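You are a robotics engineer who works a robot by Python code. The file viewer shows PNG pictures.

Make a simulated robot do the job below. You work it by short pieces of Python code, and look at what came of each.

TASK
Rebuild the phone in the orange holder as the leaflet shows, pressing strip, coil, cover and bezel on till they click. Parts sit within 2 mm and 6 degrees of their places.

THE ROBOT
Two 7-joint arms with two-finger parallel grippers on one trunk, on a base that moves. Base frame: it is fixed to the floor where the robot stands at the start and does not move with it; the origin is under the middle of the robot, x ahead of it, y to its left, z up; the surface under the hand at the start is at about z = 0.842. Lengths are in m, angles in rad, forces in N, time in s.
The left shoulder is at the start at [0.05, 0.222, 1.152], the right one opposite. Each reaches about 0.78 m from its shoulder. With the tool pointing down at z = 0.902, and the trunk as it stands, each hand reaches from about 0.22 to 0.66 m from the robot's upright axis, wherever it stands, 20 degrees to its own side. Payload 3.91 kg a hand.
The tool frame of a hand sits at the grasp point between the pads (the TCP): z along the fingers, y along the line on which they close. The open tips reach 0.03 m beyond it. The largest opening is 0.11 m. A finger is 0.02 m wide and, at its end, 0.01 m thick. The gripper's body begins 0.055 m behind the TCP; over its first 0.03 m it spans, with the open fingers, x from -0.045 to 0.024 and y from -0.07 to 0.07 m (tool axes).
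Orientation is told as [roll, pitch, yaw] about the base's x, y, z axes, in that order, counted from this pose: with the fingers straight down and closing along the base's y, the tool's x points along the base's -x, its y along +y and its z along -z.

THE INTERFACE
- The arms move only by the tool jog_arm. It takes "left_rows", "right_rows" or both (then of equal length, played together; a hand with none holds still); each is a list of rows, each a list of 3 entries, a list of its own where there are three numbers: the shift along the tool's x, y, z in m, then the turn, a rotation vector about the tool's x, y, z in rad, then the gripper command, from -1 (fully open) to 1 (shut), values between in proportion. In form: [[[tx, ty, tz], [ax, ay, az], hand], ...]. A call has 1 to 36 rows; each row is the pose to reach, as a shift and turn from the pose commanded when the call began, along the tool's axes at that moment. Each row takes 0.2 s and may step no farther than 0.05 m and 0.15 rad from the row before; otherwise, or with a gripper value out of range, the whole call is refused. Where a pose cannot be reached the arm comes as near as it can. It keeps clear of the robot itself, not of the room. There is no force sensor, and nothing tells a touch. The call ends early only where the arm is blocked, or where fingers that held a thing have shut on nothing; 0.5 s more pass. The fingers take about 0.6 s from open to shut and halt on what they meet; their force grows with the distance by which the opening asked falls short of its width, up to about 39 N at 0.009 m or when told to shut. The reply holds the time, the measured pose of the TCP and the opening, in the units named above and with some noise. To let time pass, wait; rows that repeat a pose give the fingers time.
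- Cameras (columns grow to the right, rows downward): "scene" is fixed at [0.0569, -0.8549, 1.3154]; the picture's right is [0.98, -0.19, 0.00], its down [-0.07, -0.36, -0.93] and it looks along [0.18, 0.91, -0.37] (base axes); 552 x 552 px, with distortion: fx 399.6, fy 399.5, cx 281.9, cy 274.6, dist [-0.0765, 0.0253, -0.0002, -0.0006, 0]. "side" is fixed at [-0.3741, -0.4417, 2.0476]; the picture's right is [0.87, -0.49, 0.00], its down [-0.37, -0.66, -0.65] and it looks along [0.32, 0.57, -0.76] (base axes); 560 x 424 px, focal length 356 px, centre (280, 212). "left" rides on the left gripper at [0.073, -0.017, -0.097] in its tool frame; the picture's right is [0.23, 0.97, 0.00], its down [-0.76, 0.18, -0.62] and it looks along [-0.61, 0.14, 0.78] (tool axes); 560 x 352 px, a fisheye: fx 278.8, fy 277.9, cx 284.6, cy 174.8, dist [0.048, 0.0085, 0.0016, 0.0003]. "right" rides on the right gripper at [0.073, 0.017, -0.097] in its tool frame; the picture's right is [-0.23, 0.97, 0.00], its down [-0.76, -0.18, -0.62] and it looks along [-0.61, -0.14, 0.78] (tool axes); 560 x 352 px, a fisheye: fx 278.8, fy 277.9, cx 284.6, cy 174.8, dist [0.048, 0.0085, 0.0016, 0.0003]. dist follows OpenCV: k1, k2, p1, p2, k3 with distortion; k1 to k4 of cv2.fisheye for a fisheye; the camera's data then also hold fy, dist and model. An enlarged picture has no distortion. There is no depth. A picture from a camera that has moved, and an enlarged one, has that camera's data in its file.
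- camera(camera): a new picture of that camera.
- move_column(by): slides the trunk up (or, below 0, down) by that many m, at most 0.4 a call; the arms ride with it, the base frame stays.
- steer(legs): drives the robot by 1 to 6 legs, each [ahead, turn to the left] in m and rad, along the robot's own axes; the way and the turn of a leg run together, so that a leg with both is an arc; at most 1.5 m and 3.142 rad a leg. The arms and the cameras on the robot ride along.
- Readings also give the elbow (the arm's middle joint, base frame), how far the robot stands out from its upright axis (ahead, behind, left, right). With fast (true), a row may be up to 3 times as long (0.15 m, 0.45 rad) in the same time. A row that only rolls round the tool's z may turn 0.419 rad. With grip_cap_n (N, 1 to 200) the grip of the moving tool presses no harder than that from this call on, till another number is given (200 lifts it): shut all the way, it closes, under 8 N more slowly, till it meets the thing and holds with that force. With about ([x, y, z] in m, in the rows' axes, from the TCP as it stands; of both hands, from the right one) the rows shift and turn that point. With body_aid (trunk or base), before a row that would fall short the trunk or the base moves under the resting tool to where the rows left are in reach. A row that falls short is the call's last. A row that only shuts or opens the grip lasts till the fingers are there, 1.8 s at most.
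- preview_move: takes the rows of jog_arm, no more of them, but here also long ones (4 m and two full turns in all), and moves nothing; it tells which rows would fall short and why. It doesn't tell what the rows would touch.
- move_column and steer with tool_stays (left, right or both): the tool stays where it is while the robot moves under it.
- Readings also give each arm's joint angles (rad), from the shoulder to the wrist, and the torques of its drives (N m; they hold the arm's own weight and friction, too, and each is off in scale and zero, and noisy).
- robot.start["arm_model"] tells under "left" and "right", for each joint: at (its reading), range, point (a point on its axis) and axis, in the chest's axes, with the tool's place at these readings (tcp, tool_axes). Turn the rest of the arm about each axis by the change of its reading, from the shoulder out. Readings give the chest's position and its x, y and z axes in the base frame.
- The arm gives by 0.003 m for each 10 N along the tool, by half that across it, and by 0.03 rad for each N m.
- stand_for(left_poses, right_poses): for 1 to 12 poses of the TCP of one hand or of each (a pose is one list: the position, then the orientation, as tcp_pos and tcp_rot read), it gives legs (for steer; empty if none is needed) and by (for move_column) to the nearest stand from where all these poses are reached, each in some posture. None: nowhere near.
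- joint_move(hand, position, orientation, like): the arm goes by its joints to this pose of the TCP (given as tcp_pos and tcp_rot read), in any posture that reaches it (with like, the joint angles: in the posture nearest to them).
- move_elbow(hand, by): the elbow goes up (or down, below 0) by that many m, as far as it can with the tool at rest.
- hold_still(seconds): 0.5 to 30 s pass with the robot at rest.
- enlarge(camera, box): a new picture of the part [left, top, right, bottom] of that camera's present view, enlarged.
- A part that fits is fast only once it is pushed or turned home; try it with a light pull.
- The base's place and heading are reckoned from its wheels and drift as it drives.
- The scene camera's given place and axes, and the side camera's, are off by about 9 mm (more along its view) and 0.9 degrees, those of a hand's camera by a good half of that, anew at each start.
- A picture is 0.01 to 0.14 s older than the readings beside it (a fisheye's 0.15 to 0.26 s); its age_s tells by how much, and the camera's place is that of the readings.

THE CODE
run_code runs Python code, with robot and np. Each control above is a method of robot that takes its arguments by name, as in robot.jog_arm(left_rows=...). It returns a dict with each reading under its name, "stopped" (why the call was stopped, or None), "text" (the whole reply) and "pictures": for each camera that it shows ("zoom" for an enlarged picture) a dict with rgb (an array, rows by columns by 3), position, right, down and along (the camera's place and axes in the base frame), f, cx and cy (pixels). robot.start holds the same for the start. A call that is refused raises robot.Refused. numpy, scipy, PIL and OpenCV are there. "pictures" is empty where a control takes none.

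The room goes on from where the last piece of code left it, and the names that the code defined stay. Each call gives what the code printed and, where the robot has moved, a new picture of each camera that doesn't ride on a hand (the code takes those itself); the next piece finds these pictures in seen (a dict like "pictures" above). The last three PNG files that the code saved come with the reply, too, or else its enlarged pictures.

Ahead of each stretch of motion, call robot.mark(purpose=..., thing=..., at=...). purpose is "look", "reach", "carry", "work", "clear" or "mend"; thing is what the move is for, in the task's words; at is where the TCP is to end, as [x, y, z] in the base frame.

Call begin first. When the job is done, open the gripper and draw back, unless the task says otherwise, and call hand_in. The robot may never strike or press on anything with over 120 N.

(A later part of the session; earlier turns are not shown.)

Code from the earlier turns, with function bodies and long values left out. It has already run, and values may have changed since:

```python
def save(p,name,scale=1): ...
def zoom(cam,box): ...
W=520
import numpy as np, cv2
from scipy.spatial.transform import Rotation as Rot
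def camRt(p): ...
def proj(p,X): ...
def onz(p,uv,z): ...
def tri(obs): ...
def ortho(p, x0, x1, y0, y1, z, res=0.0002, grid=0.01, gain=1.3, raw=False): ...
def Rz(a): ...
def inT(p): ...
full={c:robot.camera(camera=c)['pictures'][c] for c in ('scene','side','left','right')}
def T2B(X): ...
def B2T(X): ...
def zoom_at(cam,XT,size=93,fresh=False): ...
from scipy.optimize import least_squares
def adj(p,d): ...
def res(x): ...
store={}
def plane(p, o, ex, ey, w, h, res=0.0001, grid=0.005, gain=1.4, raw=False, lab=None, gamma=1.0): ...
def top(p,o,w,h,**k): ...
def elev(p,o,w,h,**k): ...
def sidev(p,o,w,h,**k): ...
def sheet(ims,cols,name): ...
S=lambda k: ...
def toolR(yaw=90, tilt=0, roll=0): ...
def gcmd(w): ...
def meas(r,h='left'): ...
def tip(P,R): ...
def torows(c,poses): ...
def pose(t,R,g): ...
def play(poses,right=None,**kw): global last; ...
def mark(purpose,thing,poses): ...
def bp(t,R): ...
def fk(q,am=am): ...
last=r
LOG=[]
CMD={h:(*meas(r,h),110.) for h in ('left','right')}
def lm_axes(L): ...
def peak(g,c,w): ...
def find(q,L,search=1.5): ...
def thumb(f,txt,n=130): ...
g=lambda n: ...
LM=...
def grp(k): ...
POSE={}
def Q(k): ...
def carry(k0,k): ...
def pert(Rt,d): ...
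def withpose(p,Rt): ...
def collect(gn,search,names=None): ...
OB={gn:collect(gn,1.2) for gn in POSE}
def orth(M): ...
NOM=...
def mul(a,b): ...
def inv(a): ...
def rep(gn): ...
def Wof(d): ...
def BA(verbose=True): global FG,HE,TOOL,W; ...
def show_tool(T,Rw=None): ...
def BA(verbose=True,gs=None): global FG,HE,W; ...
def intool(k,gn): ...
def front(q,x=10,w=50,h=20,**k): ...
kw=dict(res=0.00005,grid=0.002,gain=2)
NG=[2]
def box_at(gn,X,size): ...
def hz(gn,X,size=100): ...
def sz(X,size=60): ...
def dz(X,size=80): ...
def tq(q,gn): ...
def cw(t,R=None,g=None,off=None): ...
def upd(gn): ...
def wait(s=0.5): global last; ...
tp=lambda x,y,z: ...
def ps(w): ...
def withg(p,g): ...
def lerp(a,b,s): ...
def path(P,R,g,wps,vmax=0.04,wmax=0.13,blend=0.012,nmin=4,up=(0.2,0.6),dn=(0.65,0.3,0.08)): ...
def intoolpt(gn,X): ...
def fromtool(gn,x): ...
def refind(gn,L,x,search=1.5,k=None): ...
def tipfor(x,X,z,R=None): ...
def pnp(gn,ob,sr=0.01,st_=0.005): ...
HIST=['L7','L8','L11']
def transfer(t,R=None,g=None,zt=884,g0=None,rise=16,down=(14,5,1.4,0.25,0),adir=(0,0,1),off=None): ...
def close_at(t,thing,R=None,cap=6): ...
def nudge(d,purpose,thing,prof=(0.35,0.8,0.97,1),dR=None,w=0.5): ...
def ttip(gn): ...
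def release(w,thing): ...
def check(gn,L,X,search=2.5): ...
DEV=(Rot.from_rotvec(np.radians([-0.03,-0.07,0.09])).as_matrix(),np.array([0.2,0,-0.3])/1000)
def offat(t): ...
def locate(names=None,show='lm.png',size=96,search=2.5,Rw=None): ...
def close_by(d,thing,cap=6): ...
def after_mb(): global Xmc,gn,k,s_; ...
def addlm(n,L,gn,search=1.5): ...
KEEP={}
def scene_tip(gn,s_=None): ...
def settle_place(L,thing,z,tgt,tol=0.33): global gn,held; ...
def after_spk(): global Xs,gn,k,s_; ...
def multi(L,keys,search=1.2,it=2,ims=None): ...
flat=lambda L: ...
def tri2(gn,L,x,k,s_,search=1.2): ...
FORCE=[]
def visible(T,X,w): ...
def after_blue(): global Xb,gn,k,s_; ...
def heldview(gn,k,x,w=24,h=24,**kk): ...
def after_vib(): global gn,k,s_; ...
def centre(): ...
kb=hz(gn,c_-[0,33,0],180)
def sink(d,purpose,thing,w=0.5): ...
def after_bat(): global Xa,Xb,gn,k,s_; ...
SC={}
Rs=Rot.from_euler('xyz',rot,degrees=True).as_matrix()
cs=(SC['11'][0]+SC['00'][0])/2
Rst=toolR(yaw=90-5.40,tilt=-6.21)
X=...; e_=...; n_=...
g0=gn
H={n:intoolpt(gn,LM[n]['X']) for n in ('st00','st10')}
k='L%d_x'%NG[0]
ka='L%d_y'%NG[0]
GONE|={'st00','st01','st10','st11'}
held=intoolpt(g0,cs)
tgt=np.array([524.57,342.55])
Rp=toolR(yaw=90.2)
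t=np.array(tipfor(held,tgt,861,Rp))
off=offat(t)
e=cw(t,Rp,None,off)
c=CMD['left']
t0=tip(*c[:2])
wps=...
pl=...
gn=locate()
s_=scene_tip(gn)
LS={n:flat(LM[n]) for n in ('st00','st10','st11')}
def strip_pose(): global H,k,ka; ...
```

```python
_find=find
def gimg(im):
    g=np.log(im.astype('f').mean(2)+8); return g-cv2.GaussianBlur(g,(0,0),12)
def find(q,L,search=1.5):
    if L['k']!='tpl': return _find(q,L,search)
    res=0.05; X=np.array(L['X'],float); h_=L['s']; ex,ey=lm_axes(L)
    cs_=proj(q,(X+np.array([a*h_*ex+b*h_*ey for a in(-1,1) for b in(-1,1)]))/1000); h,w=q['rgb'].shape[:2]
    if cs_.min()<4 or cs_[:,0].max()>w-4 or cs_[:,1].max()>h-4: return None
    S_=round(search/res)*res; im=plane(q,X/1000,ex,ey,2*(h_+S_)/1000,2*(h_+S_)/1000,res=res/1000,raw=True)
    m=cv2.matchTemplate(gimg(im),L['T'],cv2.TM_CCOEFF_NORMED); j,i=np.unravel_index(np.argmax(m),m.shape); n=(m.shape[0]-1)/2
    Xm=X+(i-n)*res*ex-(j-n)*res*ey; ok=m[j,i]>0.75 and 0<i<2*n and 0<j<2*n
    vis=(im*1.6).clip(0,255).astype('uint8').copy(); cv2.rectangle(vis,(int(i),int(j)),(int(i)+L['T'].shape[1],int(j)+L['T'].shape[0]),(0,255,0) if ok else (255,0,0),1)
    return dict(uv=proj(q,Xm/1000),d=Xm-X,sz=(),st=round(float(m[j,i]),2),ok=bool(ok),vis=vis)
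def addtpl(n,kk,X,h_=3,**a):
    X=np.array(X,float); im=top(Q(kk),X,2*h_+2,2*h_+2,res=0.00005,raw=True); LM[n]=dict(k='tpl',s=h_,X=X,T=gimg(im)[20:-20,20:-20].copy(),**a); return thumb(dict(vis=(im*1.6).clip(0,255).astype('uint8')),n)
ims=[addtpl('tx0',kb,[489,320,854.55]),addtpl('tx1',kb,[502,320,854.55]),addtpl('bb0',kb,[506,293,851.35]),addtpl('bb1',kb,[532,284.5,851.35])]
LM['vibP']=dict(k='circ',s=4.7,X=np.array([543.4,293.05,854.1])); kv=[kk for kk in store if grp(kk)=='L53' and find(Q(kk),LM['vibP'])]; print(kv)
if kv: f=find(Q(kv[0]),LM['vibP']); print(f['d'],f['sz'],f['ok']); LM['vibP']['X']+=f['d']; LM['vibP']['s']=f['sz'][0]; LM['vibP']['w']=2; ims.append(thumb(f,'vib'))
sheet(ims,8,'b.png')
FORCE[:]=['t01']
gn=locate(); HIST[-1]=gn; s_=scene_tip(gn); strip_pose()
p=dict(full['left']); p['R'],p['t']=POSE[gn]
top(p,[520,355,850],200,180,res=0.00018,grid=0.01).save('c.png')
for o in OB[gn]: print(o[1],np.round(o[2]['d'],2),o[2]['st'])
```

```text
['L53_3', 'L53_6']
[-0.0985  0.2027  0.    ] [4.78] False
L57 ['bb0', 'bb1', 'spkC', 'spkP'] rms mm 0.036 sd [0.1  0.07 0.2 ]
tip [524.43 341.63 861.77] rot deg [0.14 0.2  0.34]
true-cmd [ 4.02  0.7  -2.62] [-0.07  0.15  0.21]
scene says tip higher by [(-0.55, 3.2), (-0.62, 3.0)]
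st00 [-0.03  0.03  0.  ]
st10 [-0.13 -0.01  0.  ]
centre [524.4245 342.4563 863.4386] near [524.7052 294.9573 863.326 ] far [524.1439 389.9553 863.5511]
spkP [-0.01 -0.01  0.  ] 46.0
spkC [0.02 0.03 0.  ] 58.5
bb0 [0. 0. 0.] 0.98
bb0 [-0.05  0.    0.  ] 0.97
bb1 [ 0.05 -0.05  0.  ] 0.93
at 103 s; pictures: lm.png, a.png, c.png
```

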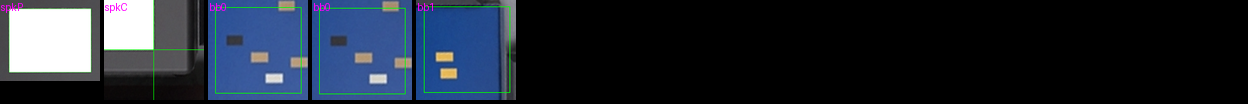

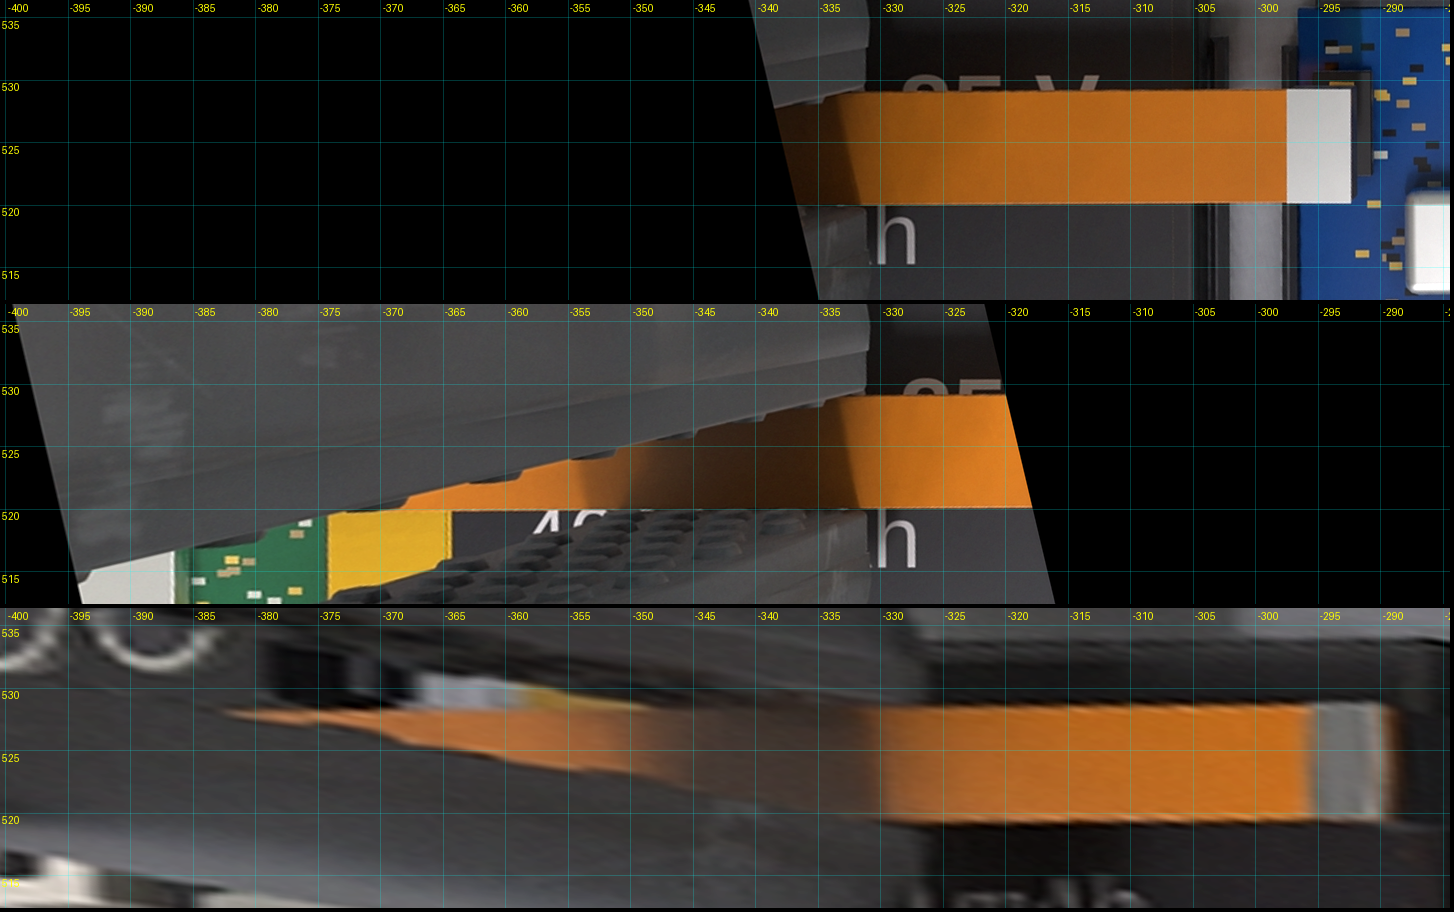

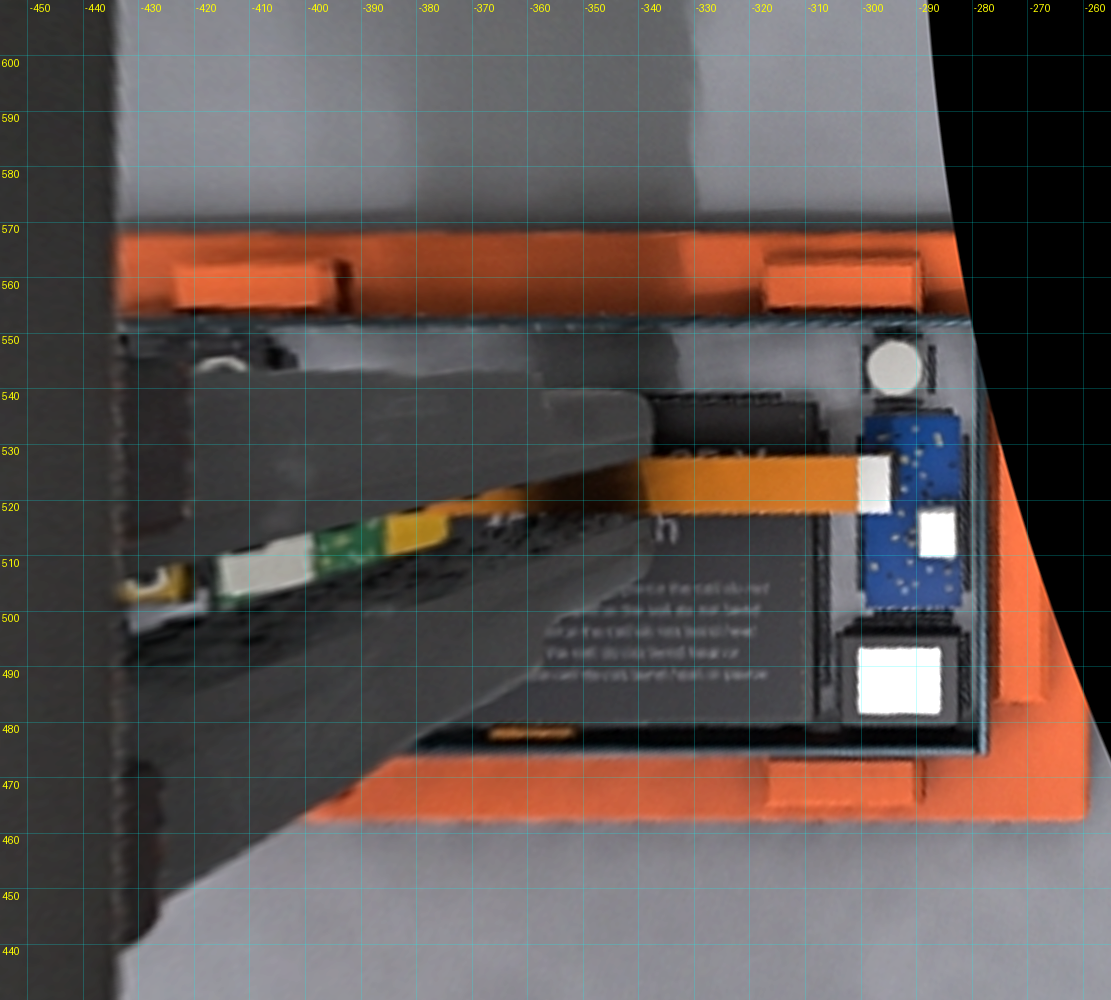

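```python
def fuse(gn,dz,sig=0.1):
    # add the scene camera's tip height (tip higher by dz than the present estimate) to the fit
    T=TOOL[gn]; P=fromtool(gn,[10,0,30])+[0,0,dz]; d=P/1000-POSE['S'][1]; n=np.cross([1,0,0],d); n/=n[2]
    T0=mul(W,mul(rep(gn),inv(NOM['L']))); R00=DEV[0]@T0[0]; ob=OB[gn]
    def r_(x):
        T2=pert(T,x); Rt=mul(T2,HE['L'])
        return np.r_[np.concatenate([(proj(withpose(store[k],Rt),LM[n_]['X']/1000)-f['uv'])/store[k]['f']*np.linalg.norm(LM[n_]['X']/1000-Rt[1])/0.00005/LM[n_].get('w',1) for k,n_,f in ob]),Rot.from_matrix(T2[0]@R00.T).as_rotvec()/0.0012,((T2[0]@[.01,0,.03]+T2[1])*1000-P)@n/sig]
    s=least_squares(r_,np.zeros(6),loss='soft_l1',f_scale=2,x_scale=0.001); TOOL[gn]=pert(T,s.x); POSE[gn]=mul(TOOL[gn],HE['L']); show_tool(TOOL[gn])
fuse(gn,-0.45); print(fromtool(gn,held))
for n in ('tx0','tx1'): kk=hz(gn,LM[n]['X']); f=find(Q(kk),LM[n],1); print(n,f['d'],f['st'])
sink(np.r_[0.5*(tgt-fromtool(gn,held)[:2]),855.2-ttip(gn)[2]],'carry','strip')
gn=locate(show=None); HIST.append(gn); s_=scene_tip(gn); strip_pose()
```

```text
tip [524.35 341.67 861.43] rot deg [0.1  0.24 0.34]
[524.3451 342.5061 863.094 ]
tx0 [ 0.95 -0.7   0.  ] 0.02
tx1 [-0.75  0.35  0.  ] 0.15
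t 103.7 stopped None cmd tip [520.53 340.95 858.16] meas-cmd [-0.53  0.65  1.04] rot(deg) [-0.03  0.29  0.13] w 0.0083
t 104.2 meas-cmd [-0.59  0.61  1.04] w 0.0083
L58 ['bb0', 'bb1', 'spkC', 'spkP'] rms mm 0.024 sd [0.08 0.06 0.17]
tip [525.23 341.43 855.59] rot deg [0.06 0.14 0.36]
true-cmd [ 4.71  0.49 -2.57] [-0.14  0.09  0.23]
scene says tip higher by [(-0.58, 2.5), (-0.26, 2.2)]
st00 [-0.04 -0.01  0.  ]
st10 [-0.17 -0.05  0.  ]
centre [525.2268 342.266  857.2623] near [525.5254 294.767  857.2142] far [524.9282 389.765  857.3104]
at 104 s; pictures: scene, side, a.png
```

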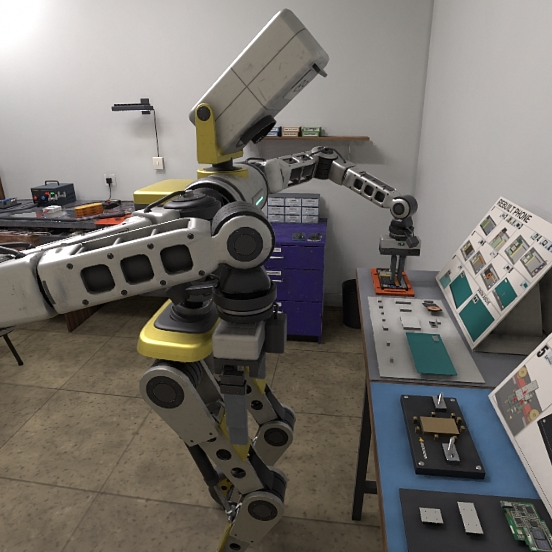

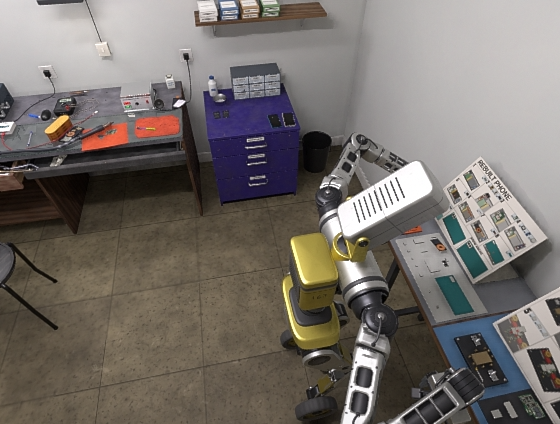

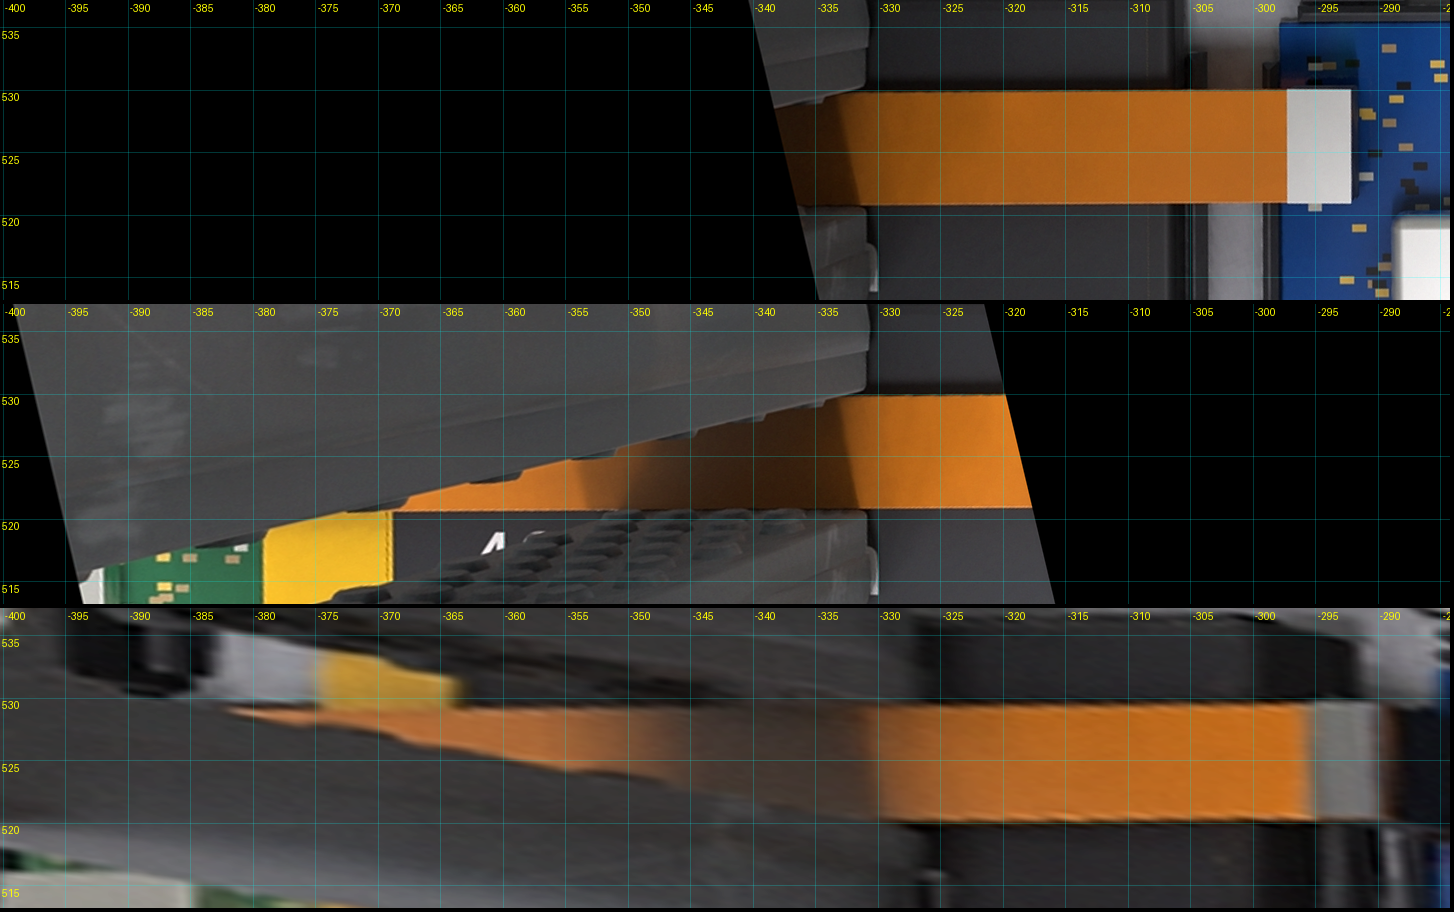

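```python
GONE|={'tx0','tx1'}
nudge([-0.28,0.05,-0.1],'carry','strip',prof=(0.6,1))
gn=locate(show=None); HIST.append(gn); s_=scene_tip(gn); fuse(gn,-0.3); strip_pose()
e=fromtool(gn,held)[:2]-tgt; print('err',e)
def strip_view():
    global k,ka,s_
    k=hz(gn,[524.6,305,855],110); ka=hz(gn,[524.6,385,855],80); s_=sz([524.6,340,855],44)
    for n,X in (('st00',[520.1,297.5,855.3]),('st10',[529.15,297.5,855.3])): f=find(Q(k),dict(LS[n],X=np.array(X)),1.3); f2=find(s_,dict(LS[n],X=np.array(X)),3); print(n,np.round(f['d'],2),np.round(f2['d'],2),np.round(tri([(Q(k),f['uv']),(s_,f2['uv'])])[0]*1000,2))
    sheet([top(q_,[524.6,342.5,855.3],116,20,res=0.00008) for q_ in (Q(k),Q(ka),s_)]+[elev(s_,[524.6,292.5,855],58,12,res=0.00004,grid=0.001,gain=2)],1,'a.png')
if np.abs(e).max()<0.4:
    release(14,'strip'); gn=locate(show=None); strip_view()
```

```text
t 104.6 stopped None cmd tip [520.25 341.   858.06] meas-cmd [-0.31  0.56  0.84] rot(deg) [-0.03  0.24  0.13] w 0.0083
t 105.1 meas-cmd [-0.75  0.53  0.84] w 0.0083
L59 ['bb0', 'bb1', 'spkC', 'spkP'] rms mm 0.034 sd [0.08 0.06 0.18]
tip [524.89 341.42 855.25] rot deg [0.03 0.15 0.38]
true-cmd [ 4.65  0.43 -2.81] [-0.17  0.1   0.25]
scene says tip higher by [(-0.37, 2.9), (0.06, 1.7)]
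tip [524.84 341.45 855.03] rot deg [0.01 0.17 0.38]
st00 [ 0.01 -0.02  0.  ]
st10 [-0.13 -0.06  0.  ]
centre [524.832  342.2878 856.7009] near [525.1479 294.7889 856.6941] far [524.516  389.7868 856.7077]
err [ 0.262  -0.2622]
t 105.7 stopped None cmd tip [520.25 341.   858.06] meas-cmd [1.24 1.57 0.84] rot(deg) [-0.09  0.24  0.13] w 0.0144
L60 ['bb0', 'bb1', 'sh1', 'spkC', 'spkP'] rms mm 0.026 sd [0.05 0.04 0.11]
tip [524.63 342.24 855.08] rot deg [-0.08  0.13  0.41]
true-cmd [ 4.38  1.24 -2.98] [-0.28  0.08  0.28]
st00 [0.21 0.1  0.  ] [0.01 1.04 0.  ] [520.15 297.6  855.62]
st10 [0.23 0.12 0.  ] [0.2  0.95 0.  ] [529.31 297.58 855.64]
at 106 s; pictures: scene, side, a.png
```

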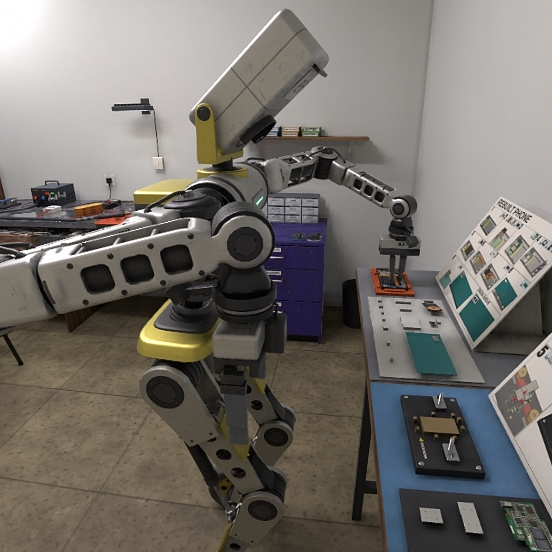

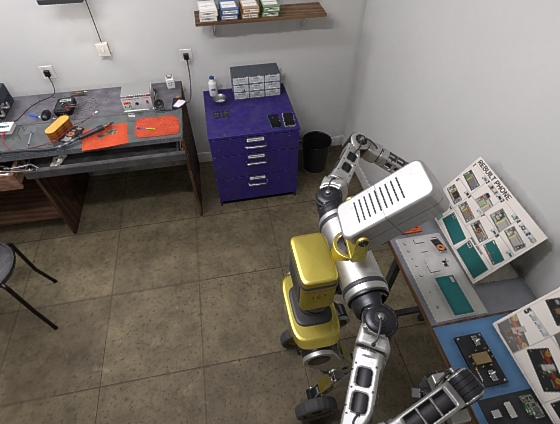

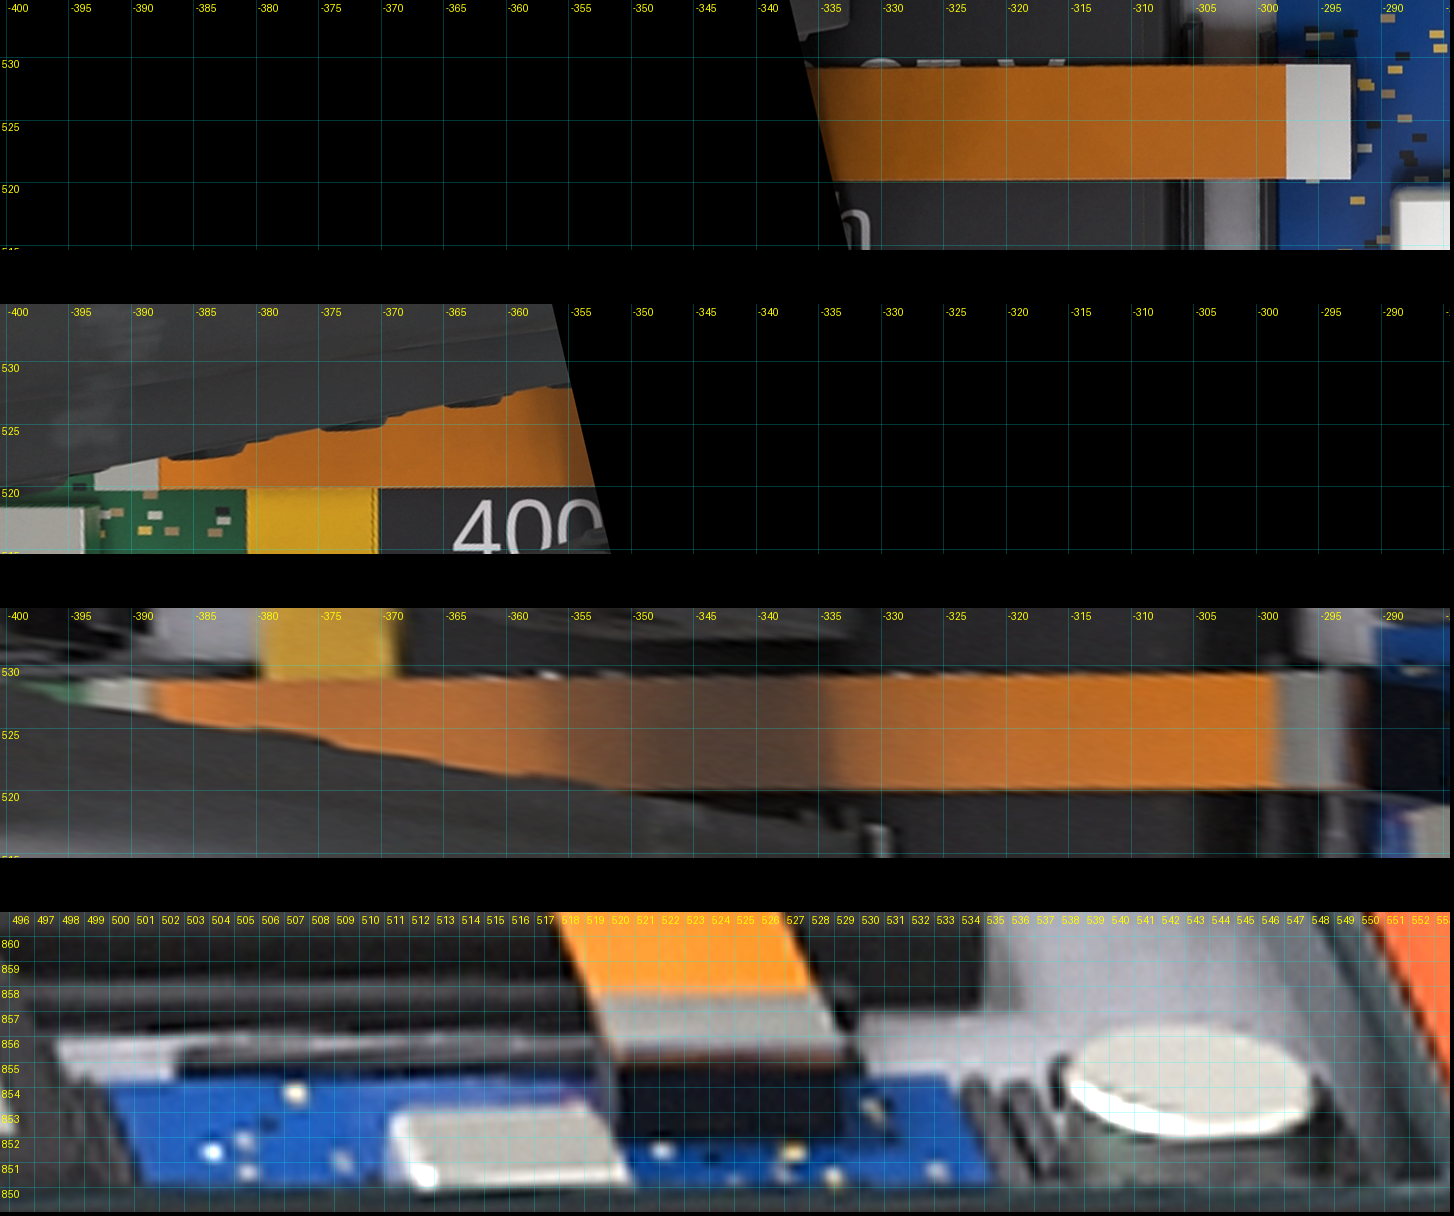

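```python
def rel(d,g=None):
    c=CMD['left']; return pose(tip(*c[:2])+np.array(d,float),c[1],c[2] if g is None else g)
z0=ttip(gn)[2]; dz0=855.3-z0
pl=[rel([0,0,2]),rel([0,0,4.5]),rel([0,0,5]),rel([0,0,5],0)]+[rel([0,0,dz0+h],0) for h in (3,1,-0.7,-2.4,-4.1,-5.4,-6)]
mark('work','strip',pl); tq0=np.array(last['left_joint torques']); play(pl,grip_cap_n=15); print(last['text'][:300]); wait(0.5)
print(np.array(last['left_joint torques'])-tq0)
gn=locate(show=None); strip_view()
```

```text
t 108.7 stopped None cmd tip [520.25 341.   852.28] meas-cmd [-0.45 -1.01  6.22] rot(deg) [-0.09  0.06  0.13] w 0.0
t: 108.7
left_tcp_pos: [0.6003, 0.1595, 0.8885]
left_tcp_rot: [0.002, -0.002, 1.256]
left_grip_width: 0.0
left_joint angles: [1.773, 0.988, -2.101, 1.628, 1.669, -1.21, 2.161]
left_joint torques: [5.91, -1.91, 2.51, -1.27, -0.44, 0.74, 0.03]
left_elbow: [0.4185, 0.3568, 1.1785]
right_tcp_pos: [0.097
t 109.2 meas-cmd [-0.45 -1.01  6.22] w 0.0
[-4.58 -0.17 -2.77  0.17 -0.4   0.66  0.01]
L61 ['bb0', 'bb1', 'spkC', 'spkP', 't01', 'vibP'] rms mm 0.079 sd [0.06 0.04 0.11]
tip [524.78 340.64 855.82] rot deg [0.03 0.04 0.44]
true-cmd [ 4.54 -0.36  3.54] [-0.17 -0.01  0.31]
st00 [0.26 0.08 0.  ] [0.06 0.56 0.  ] [520.23 297.6  855.44]
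st10 [0.26 0.1  0.  ] [0.22 0.87 0.  ] [529.33 297.56 855.61]
at 109 s; pictures: scene, side, a.png
```

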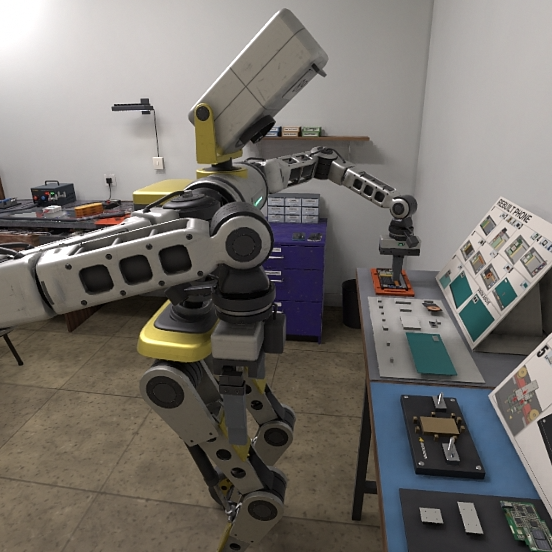

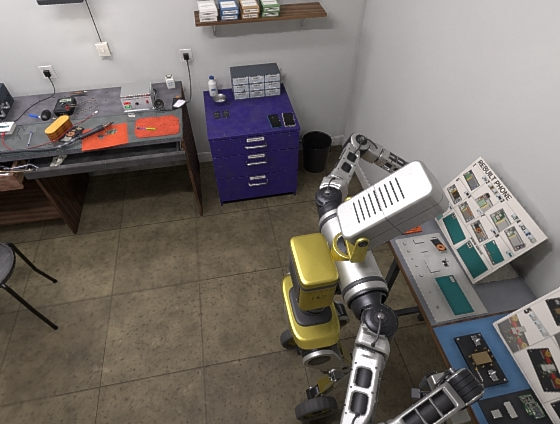

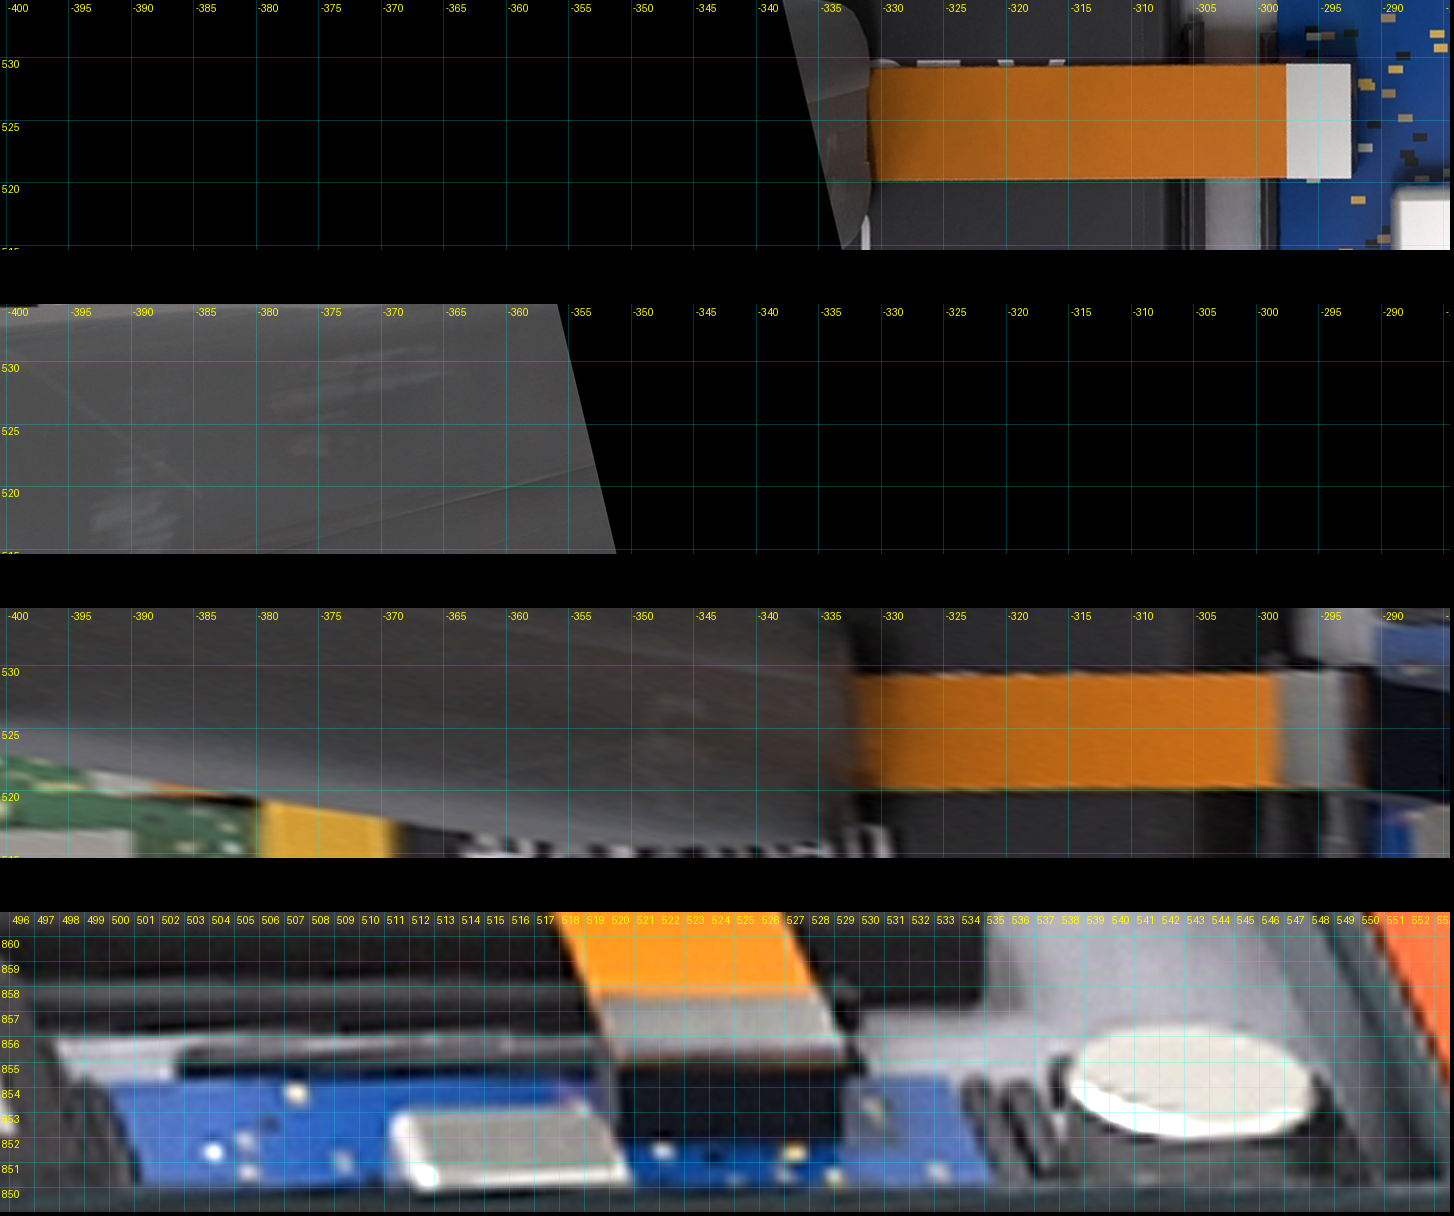

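```python
def force(r,tq0):
    q=np.array(r['left_joint angles']); f=lambda q:(lambda p,R:p+R[:,2]*0.03)(*fk(q))
    J=np.array([(f(q+1e-5*np.eye(7)[i])-f(q))/1e-5 for i in range(7)]); d=np.array(r['left_joint torques'])-tq0
    F=np.linalg.lstsq(J[:4],d[:4],rcond=None)[0]; print('force by hand (robot axes)',np.round(F,1),'resid',np.round(d-J@F,2)); return F
force(last,tq0)
for c,P,R,r in LOG[-6:]: print(r['left_joint torques'],r['chest position'])
print(last['left_joint torques'])
```

```text
force by hand (robot axes) [  2.2  -0.8 -12.6] resid [-0.07  0.06  0.1  -0.   -0.27  0.15  0.01]
[12.7, 0.51, 5.53, -0.89, 0.0, 0.13, -0.03] [0.0636, -0.0102, 1.1526]
[11.09, -1.79, 5.52, -0.48, -0.04, 0.07, 0.05] [0.0629, -0.0115, 1.1537]
[10.97, -0.84, 4.87, -0.7, -0.03, 0.12, 0.06] [0.0628, -0.0115, 1.1537]
[10.81, -1.74, 4.85, -0.81, -0.09, 0.06, 0.04] [0.0627, -0.0115, 1.1537]
[11.24, -1.39, 5.21, -1.23, -0.01, -0.03, 0.01] [0.0629, -0.0115, 1.1536]
[5.91, -1.91, 2.51, -1.27, -0.44, 0.74, 0.03] [0.0626, -0.0097, 1.1529]
[6.66, -1.56, 2.44, -1.06, -0.41, 0.63, 0.02]
at 109 s; pictures: none, as the robot has not moved
```

```python
pl=[rel([0,0,h]) for h in (-1.5,-3.5,-5,-5.5)]
mark('work','strip',pl); play(pl); force(last,tq0)
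# back up, open, and set the tips on either side of the strip
c=CMD['left']; zc=tip(*c[:2])[2]
pl=[rel([0,0,z-zc],g) for z,g in ((850,0),(856,0),(860.5,0),(862,0),(862,16),(860,16),(858.5,16),(857.8,16),(857.7,16))]
mark('work','strip',pl); play(pl); wait(0.5)
gn=locate(show=None); scene_tip(gn); strip_view()
```

```text
t 110.1 stopped None cmd tip [520.25 341.   846.78] meas-cmd [-0.36 -0.89 11.62] rot(deg) [-0.03 -0.16  0.13] w 0.0
force by hand (robot axes) [  4.8  -0.7 -23. ] resid [-0.13  0.11  0.19 -0.   -0.17  0.   -0.03]
t 112.2 stopped None cmd tip [520.25 341.   857.7 ] meas-cmd [0.72 0.69 0.6 ] rot(deg) [ 0.09 -0.16  0.13] w 0.0158
t 112.7 meas-cmd [0.72 0.69 0.6 ] w 0.0158
L62 ['bb0', 'bb1', 'sh1', 'spkC', 'spkP'] rms mm 0.031 sd [0.05 0.04 0.12]
tip [524.23 342.55 854.93] rot deg [ 0.1  -0.14  0.39]
true-cmd [ 3.98  1.55 -2.77] [-0.1  -0.19  0.26]
scene says tip higher by [(-0.23, 2.5), (-0.08, 2.4)]
st00 [0.22 0.06 0.  ] [0.13 1.05 0.  ] [520.22 297.53 855.67]
st10 [0.21 0.07 0.  ] [0.27 0.97 0.  ] [529.33 297.51 855.68]
at 113 s; pictures: scene, side, a.png
```

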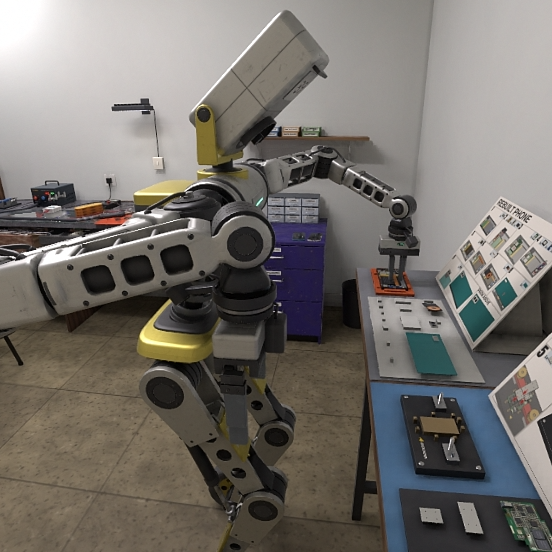

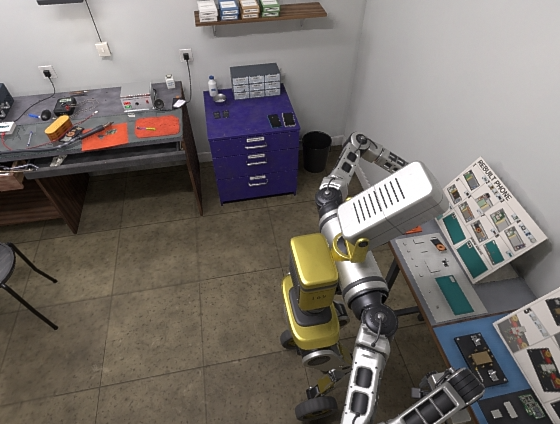

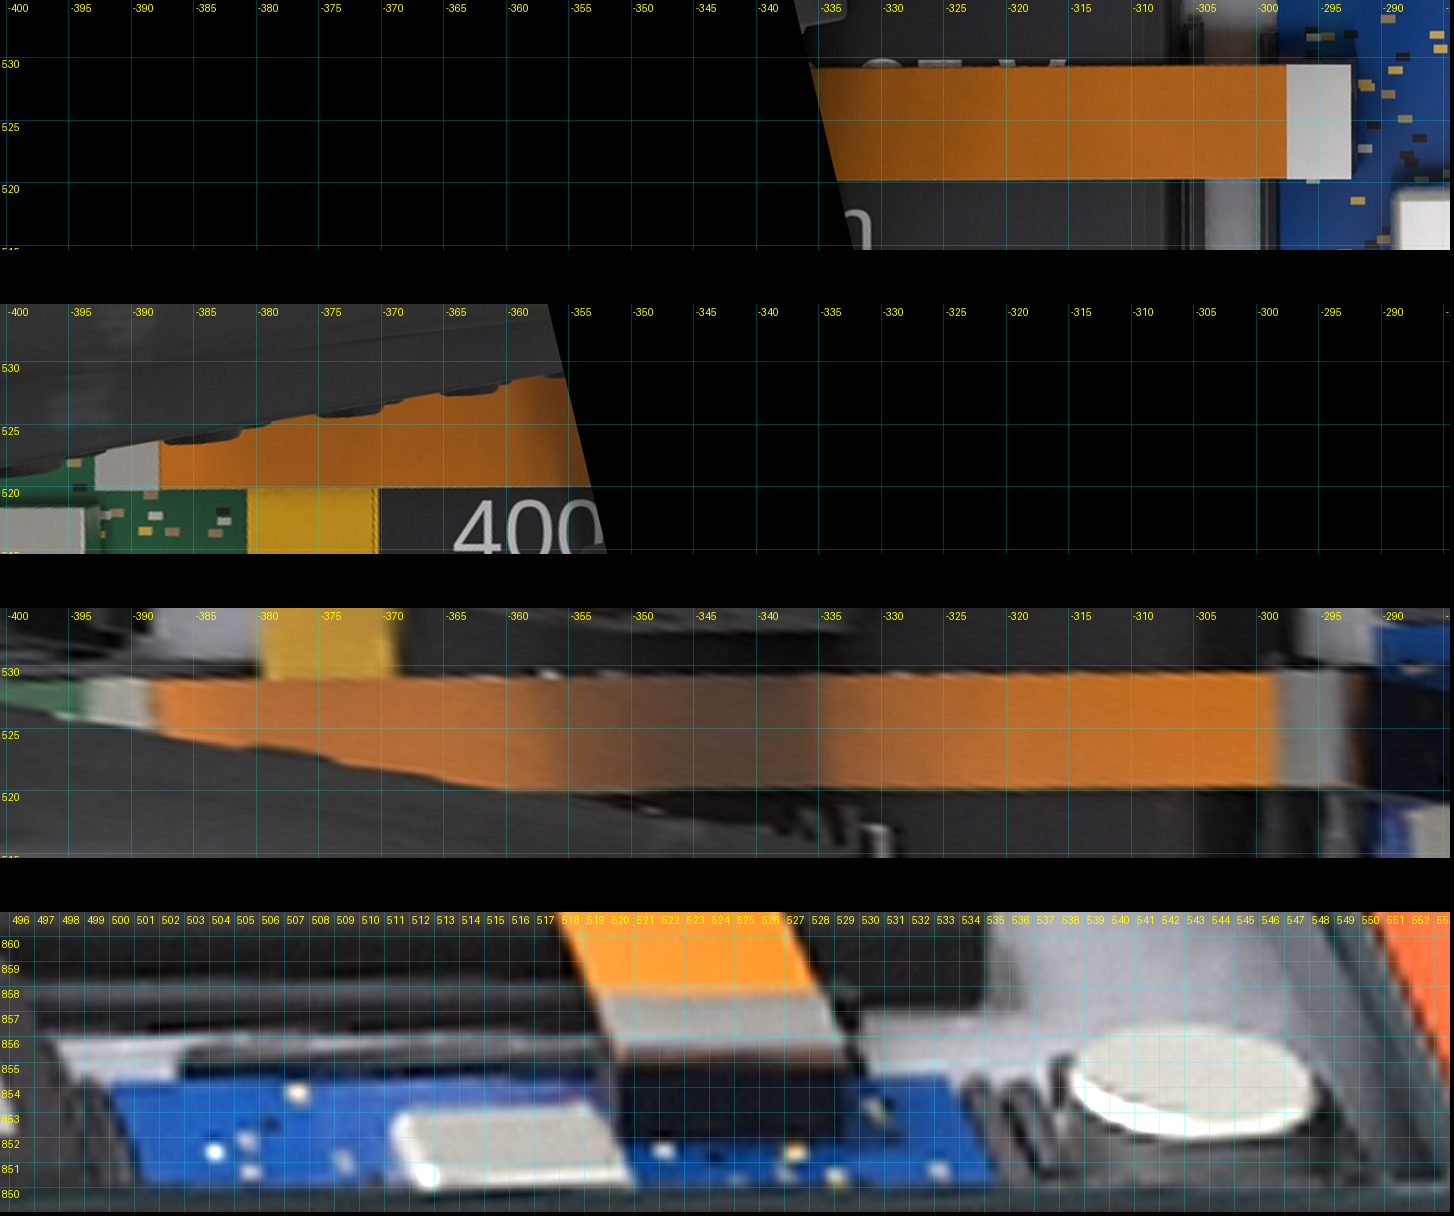

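```python
pl=[rel([0,0,0],0)]; mark('work','strip',pl); play(pl,grip_cap_n=2); wait(0.5)
gn=locate(show=None); strip_view(); tq1=np.array(last['left_joint torques'])
```

```text
t 113.7 stopped None cmd tip [520.25 341.   857.7 ] meas-cmd [0.69 0.47 0.5 ] rot(deg) [ 0.09 -0.16  0.13] w 0.0081
t 114.2 meas-cmd [0.69 0.47 0.5 ] w 0.0081
L63 ['bb0', 'bb1', 'spkC', 'spkP', 'vibP'] rms mm 0.245 sd [0.12 0.07 0.21]
tip [525.45 342.01 857.66] rot deg [ 0.2  -0.18  0.4 ]
true-cmd [ 5.2   1.01 -0.04] [ 0.   -0.23  0.27]
st00 [0.53 0.27 0.  ] [-0.41  1.    0.  ] [520.11 297.91 855.37]
st10 [0.7  0.28 0.  ] [-0.26  0.9   0.  ] [529.34 297.91 855.37]
at 114 s; pictures: scene, side, a.png
```

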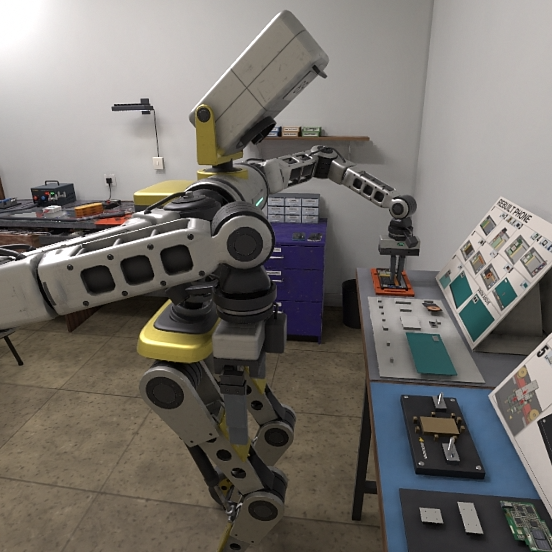

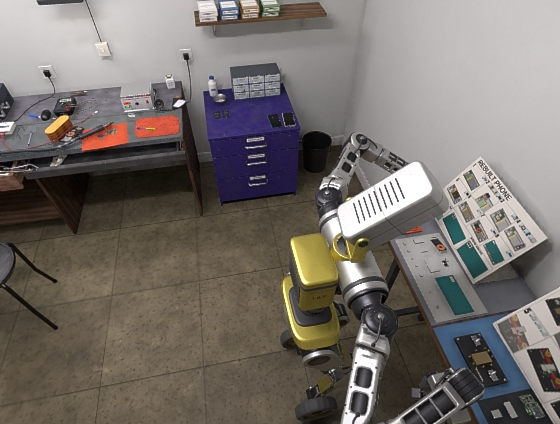

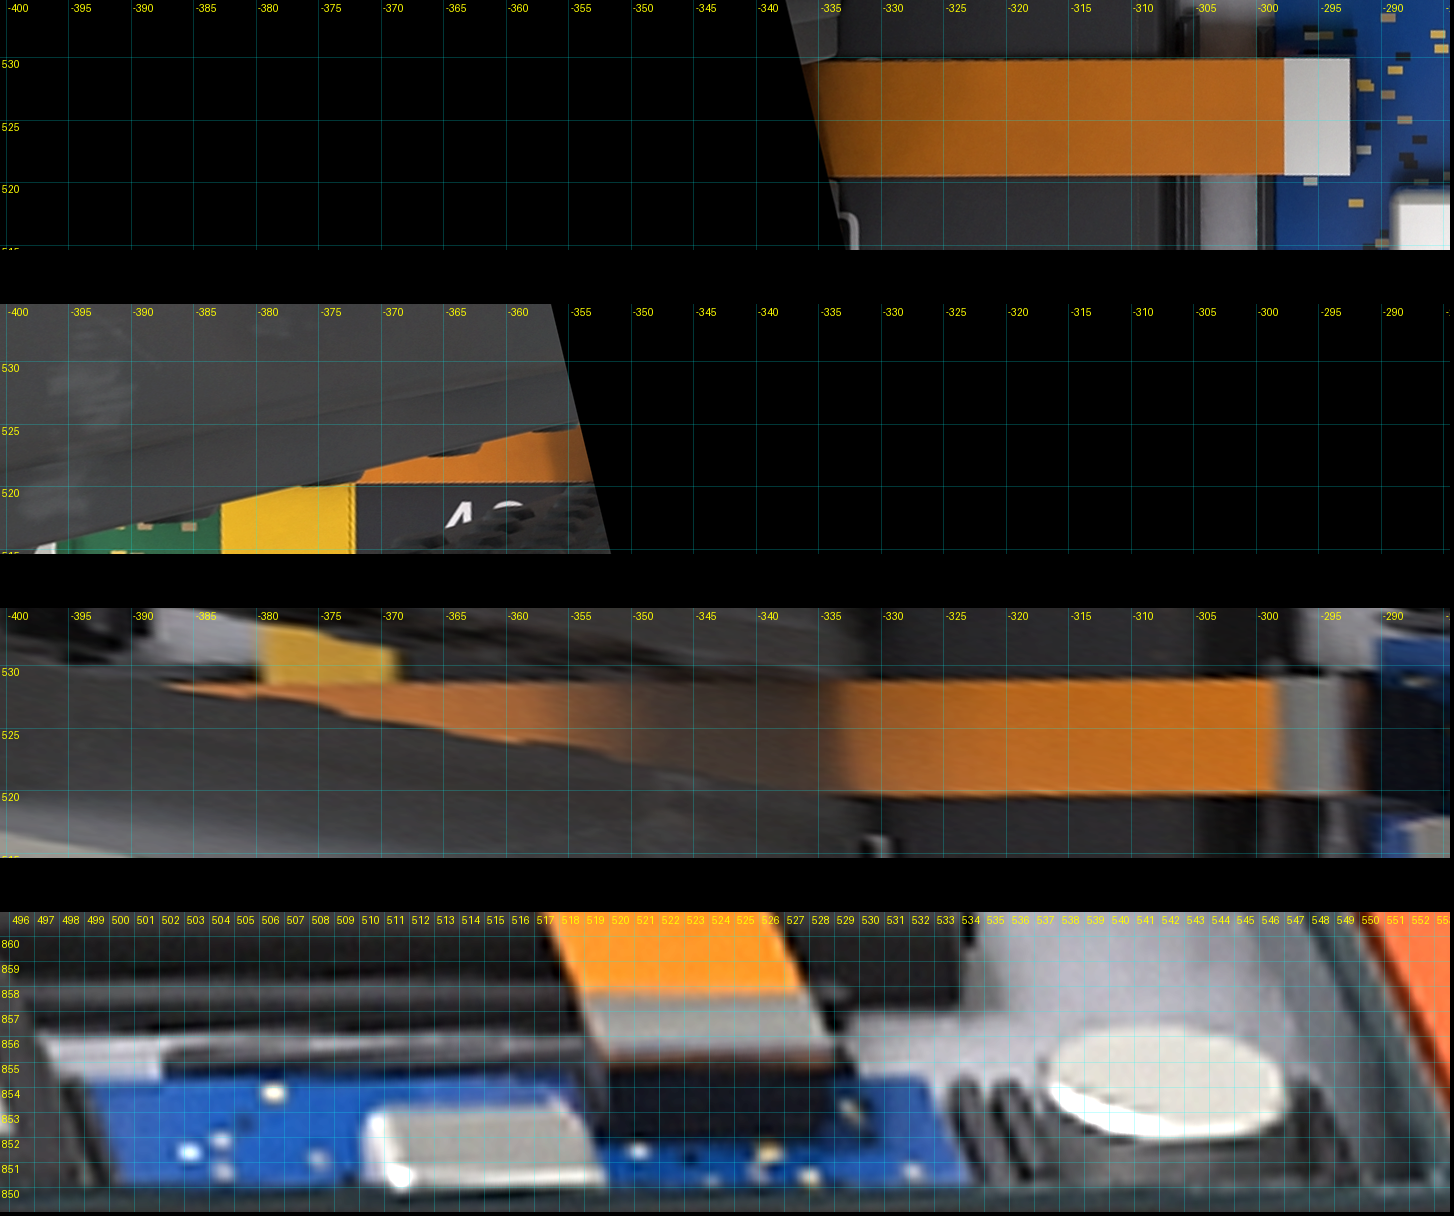

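```python
s_=sz([514,345,855],46); q0=Q('S_ph')
k2_=dict(res=0.00007,grid=0.002,gain=1.8)
sheet([elev(q_,[514,v,853],104,16,**k2_) for v in (277.4,431) for q_ in (q0,s_)],1,'a.png')
for n in ('spkP','fcP','earP','rl0P','rl1P','sh0','sh1','t11','t01','vibP'):
    f=find(s_,LM[n],1.8); print(n,np.round(f['d'],2),f['ok'])
POSE[gn]=POSE['L62']; TOOL[gn]=TOOL['L62']
kk=hz(gn,[514,295,852],200); k62=[a for a in store if grp(a)=='L62' and find(Q(a),LM['spkP'])][0]; k62b=[a for a in store if grp(a)=='L62' and find(Q(a),LM['bb1'])][-1]
sheet([top(Q(a),[514,295,851.3],44,100,res=0.0001,grid=0.002,gain=1.6) for a in (k62,k62b,kk)],3,'b.png')
```

```text
spkP [ 0.03 -0.34  0.  ] True
fcP [-0.07  0.04  0.  ] False
earP [-1.21  1.99  0.  ] False
rl0P [-1.21 -0.14  0.  ] False
rl1P [-0.96  0.86  0.  ] False
sh0 [0.22 0.26 0.  ] True
sh1 [-0.01  0.39  0.  ] True
t11 [ 0.26 -0.24  0.  ] False
t01 [-0.41 -0.44  0.  ] True
vibP [-0.79 -1.12  0.  ] False
at 114 s; pictures: a.png, b.png
```

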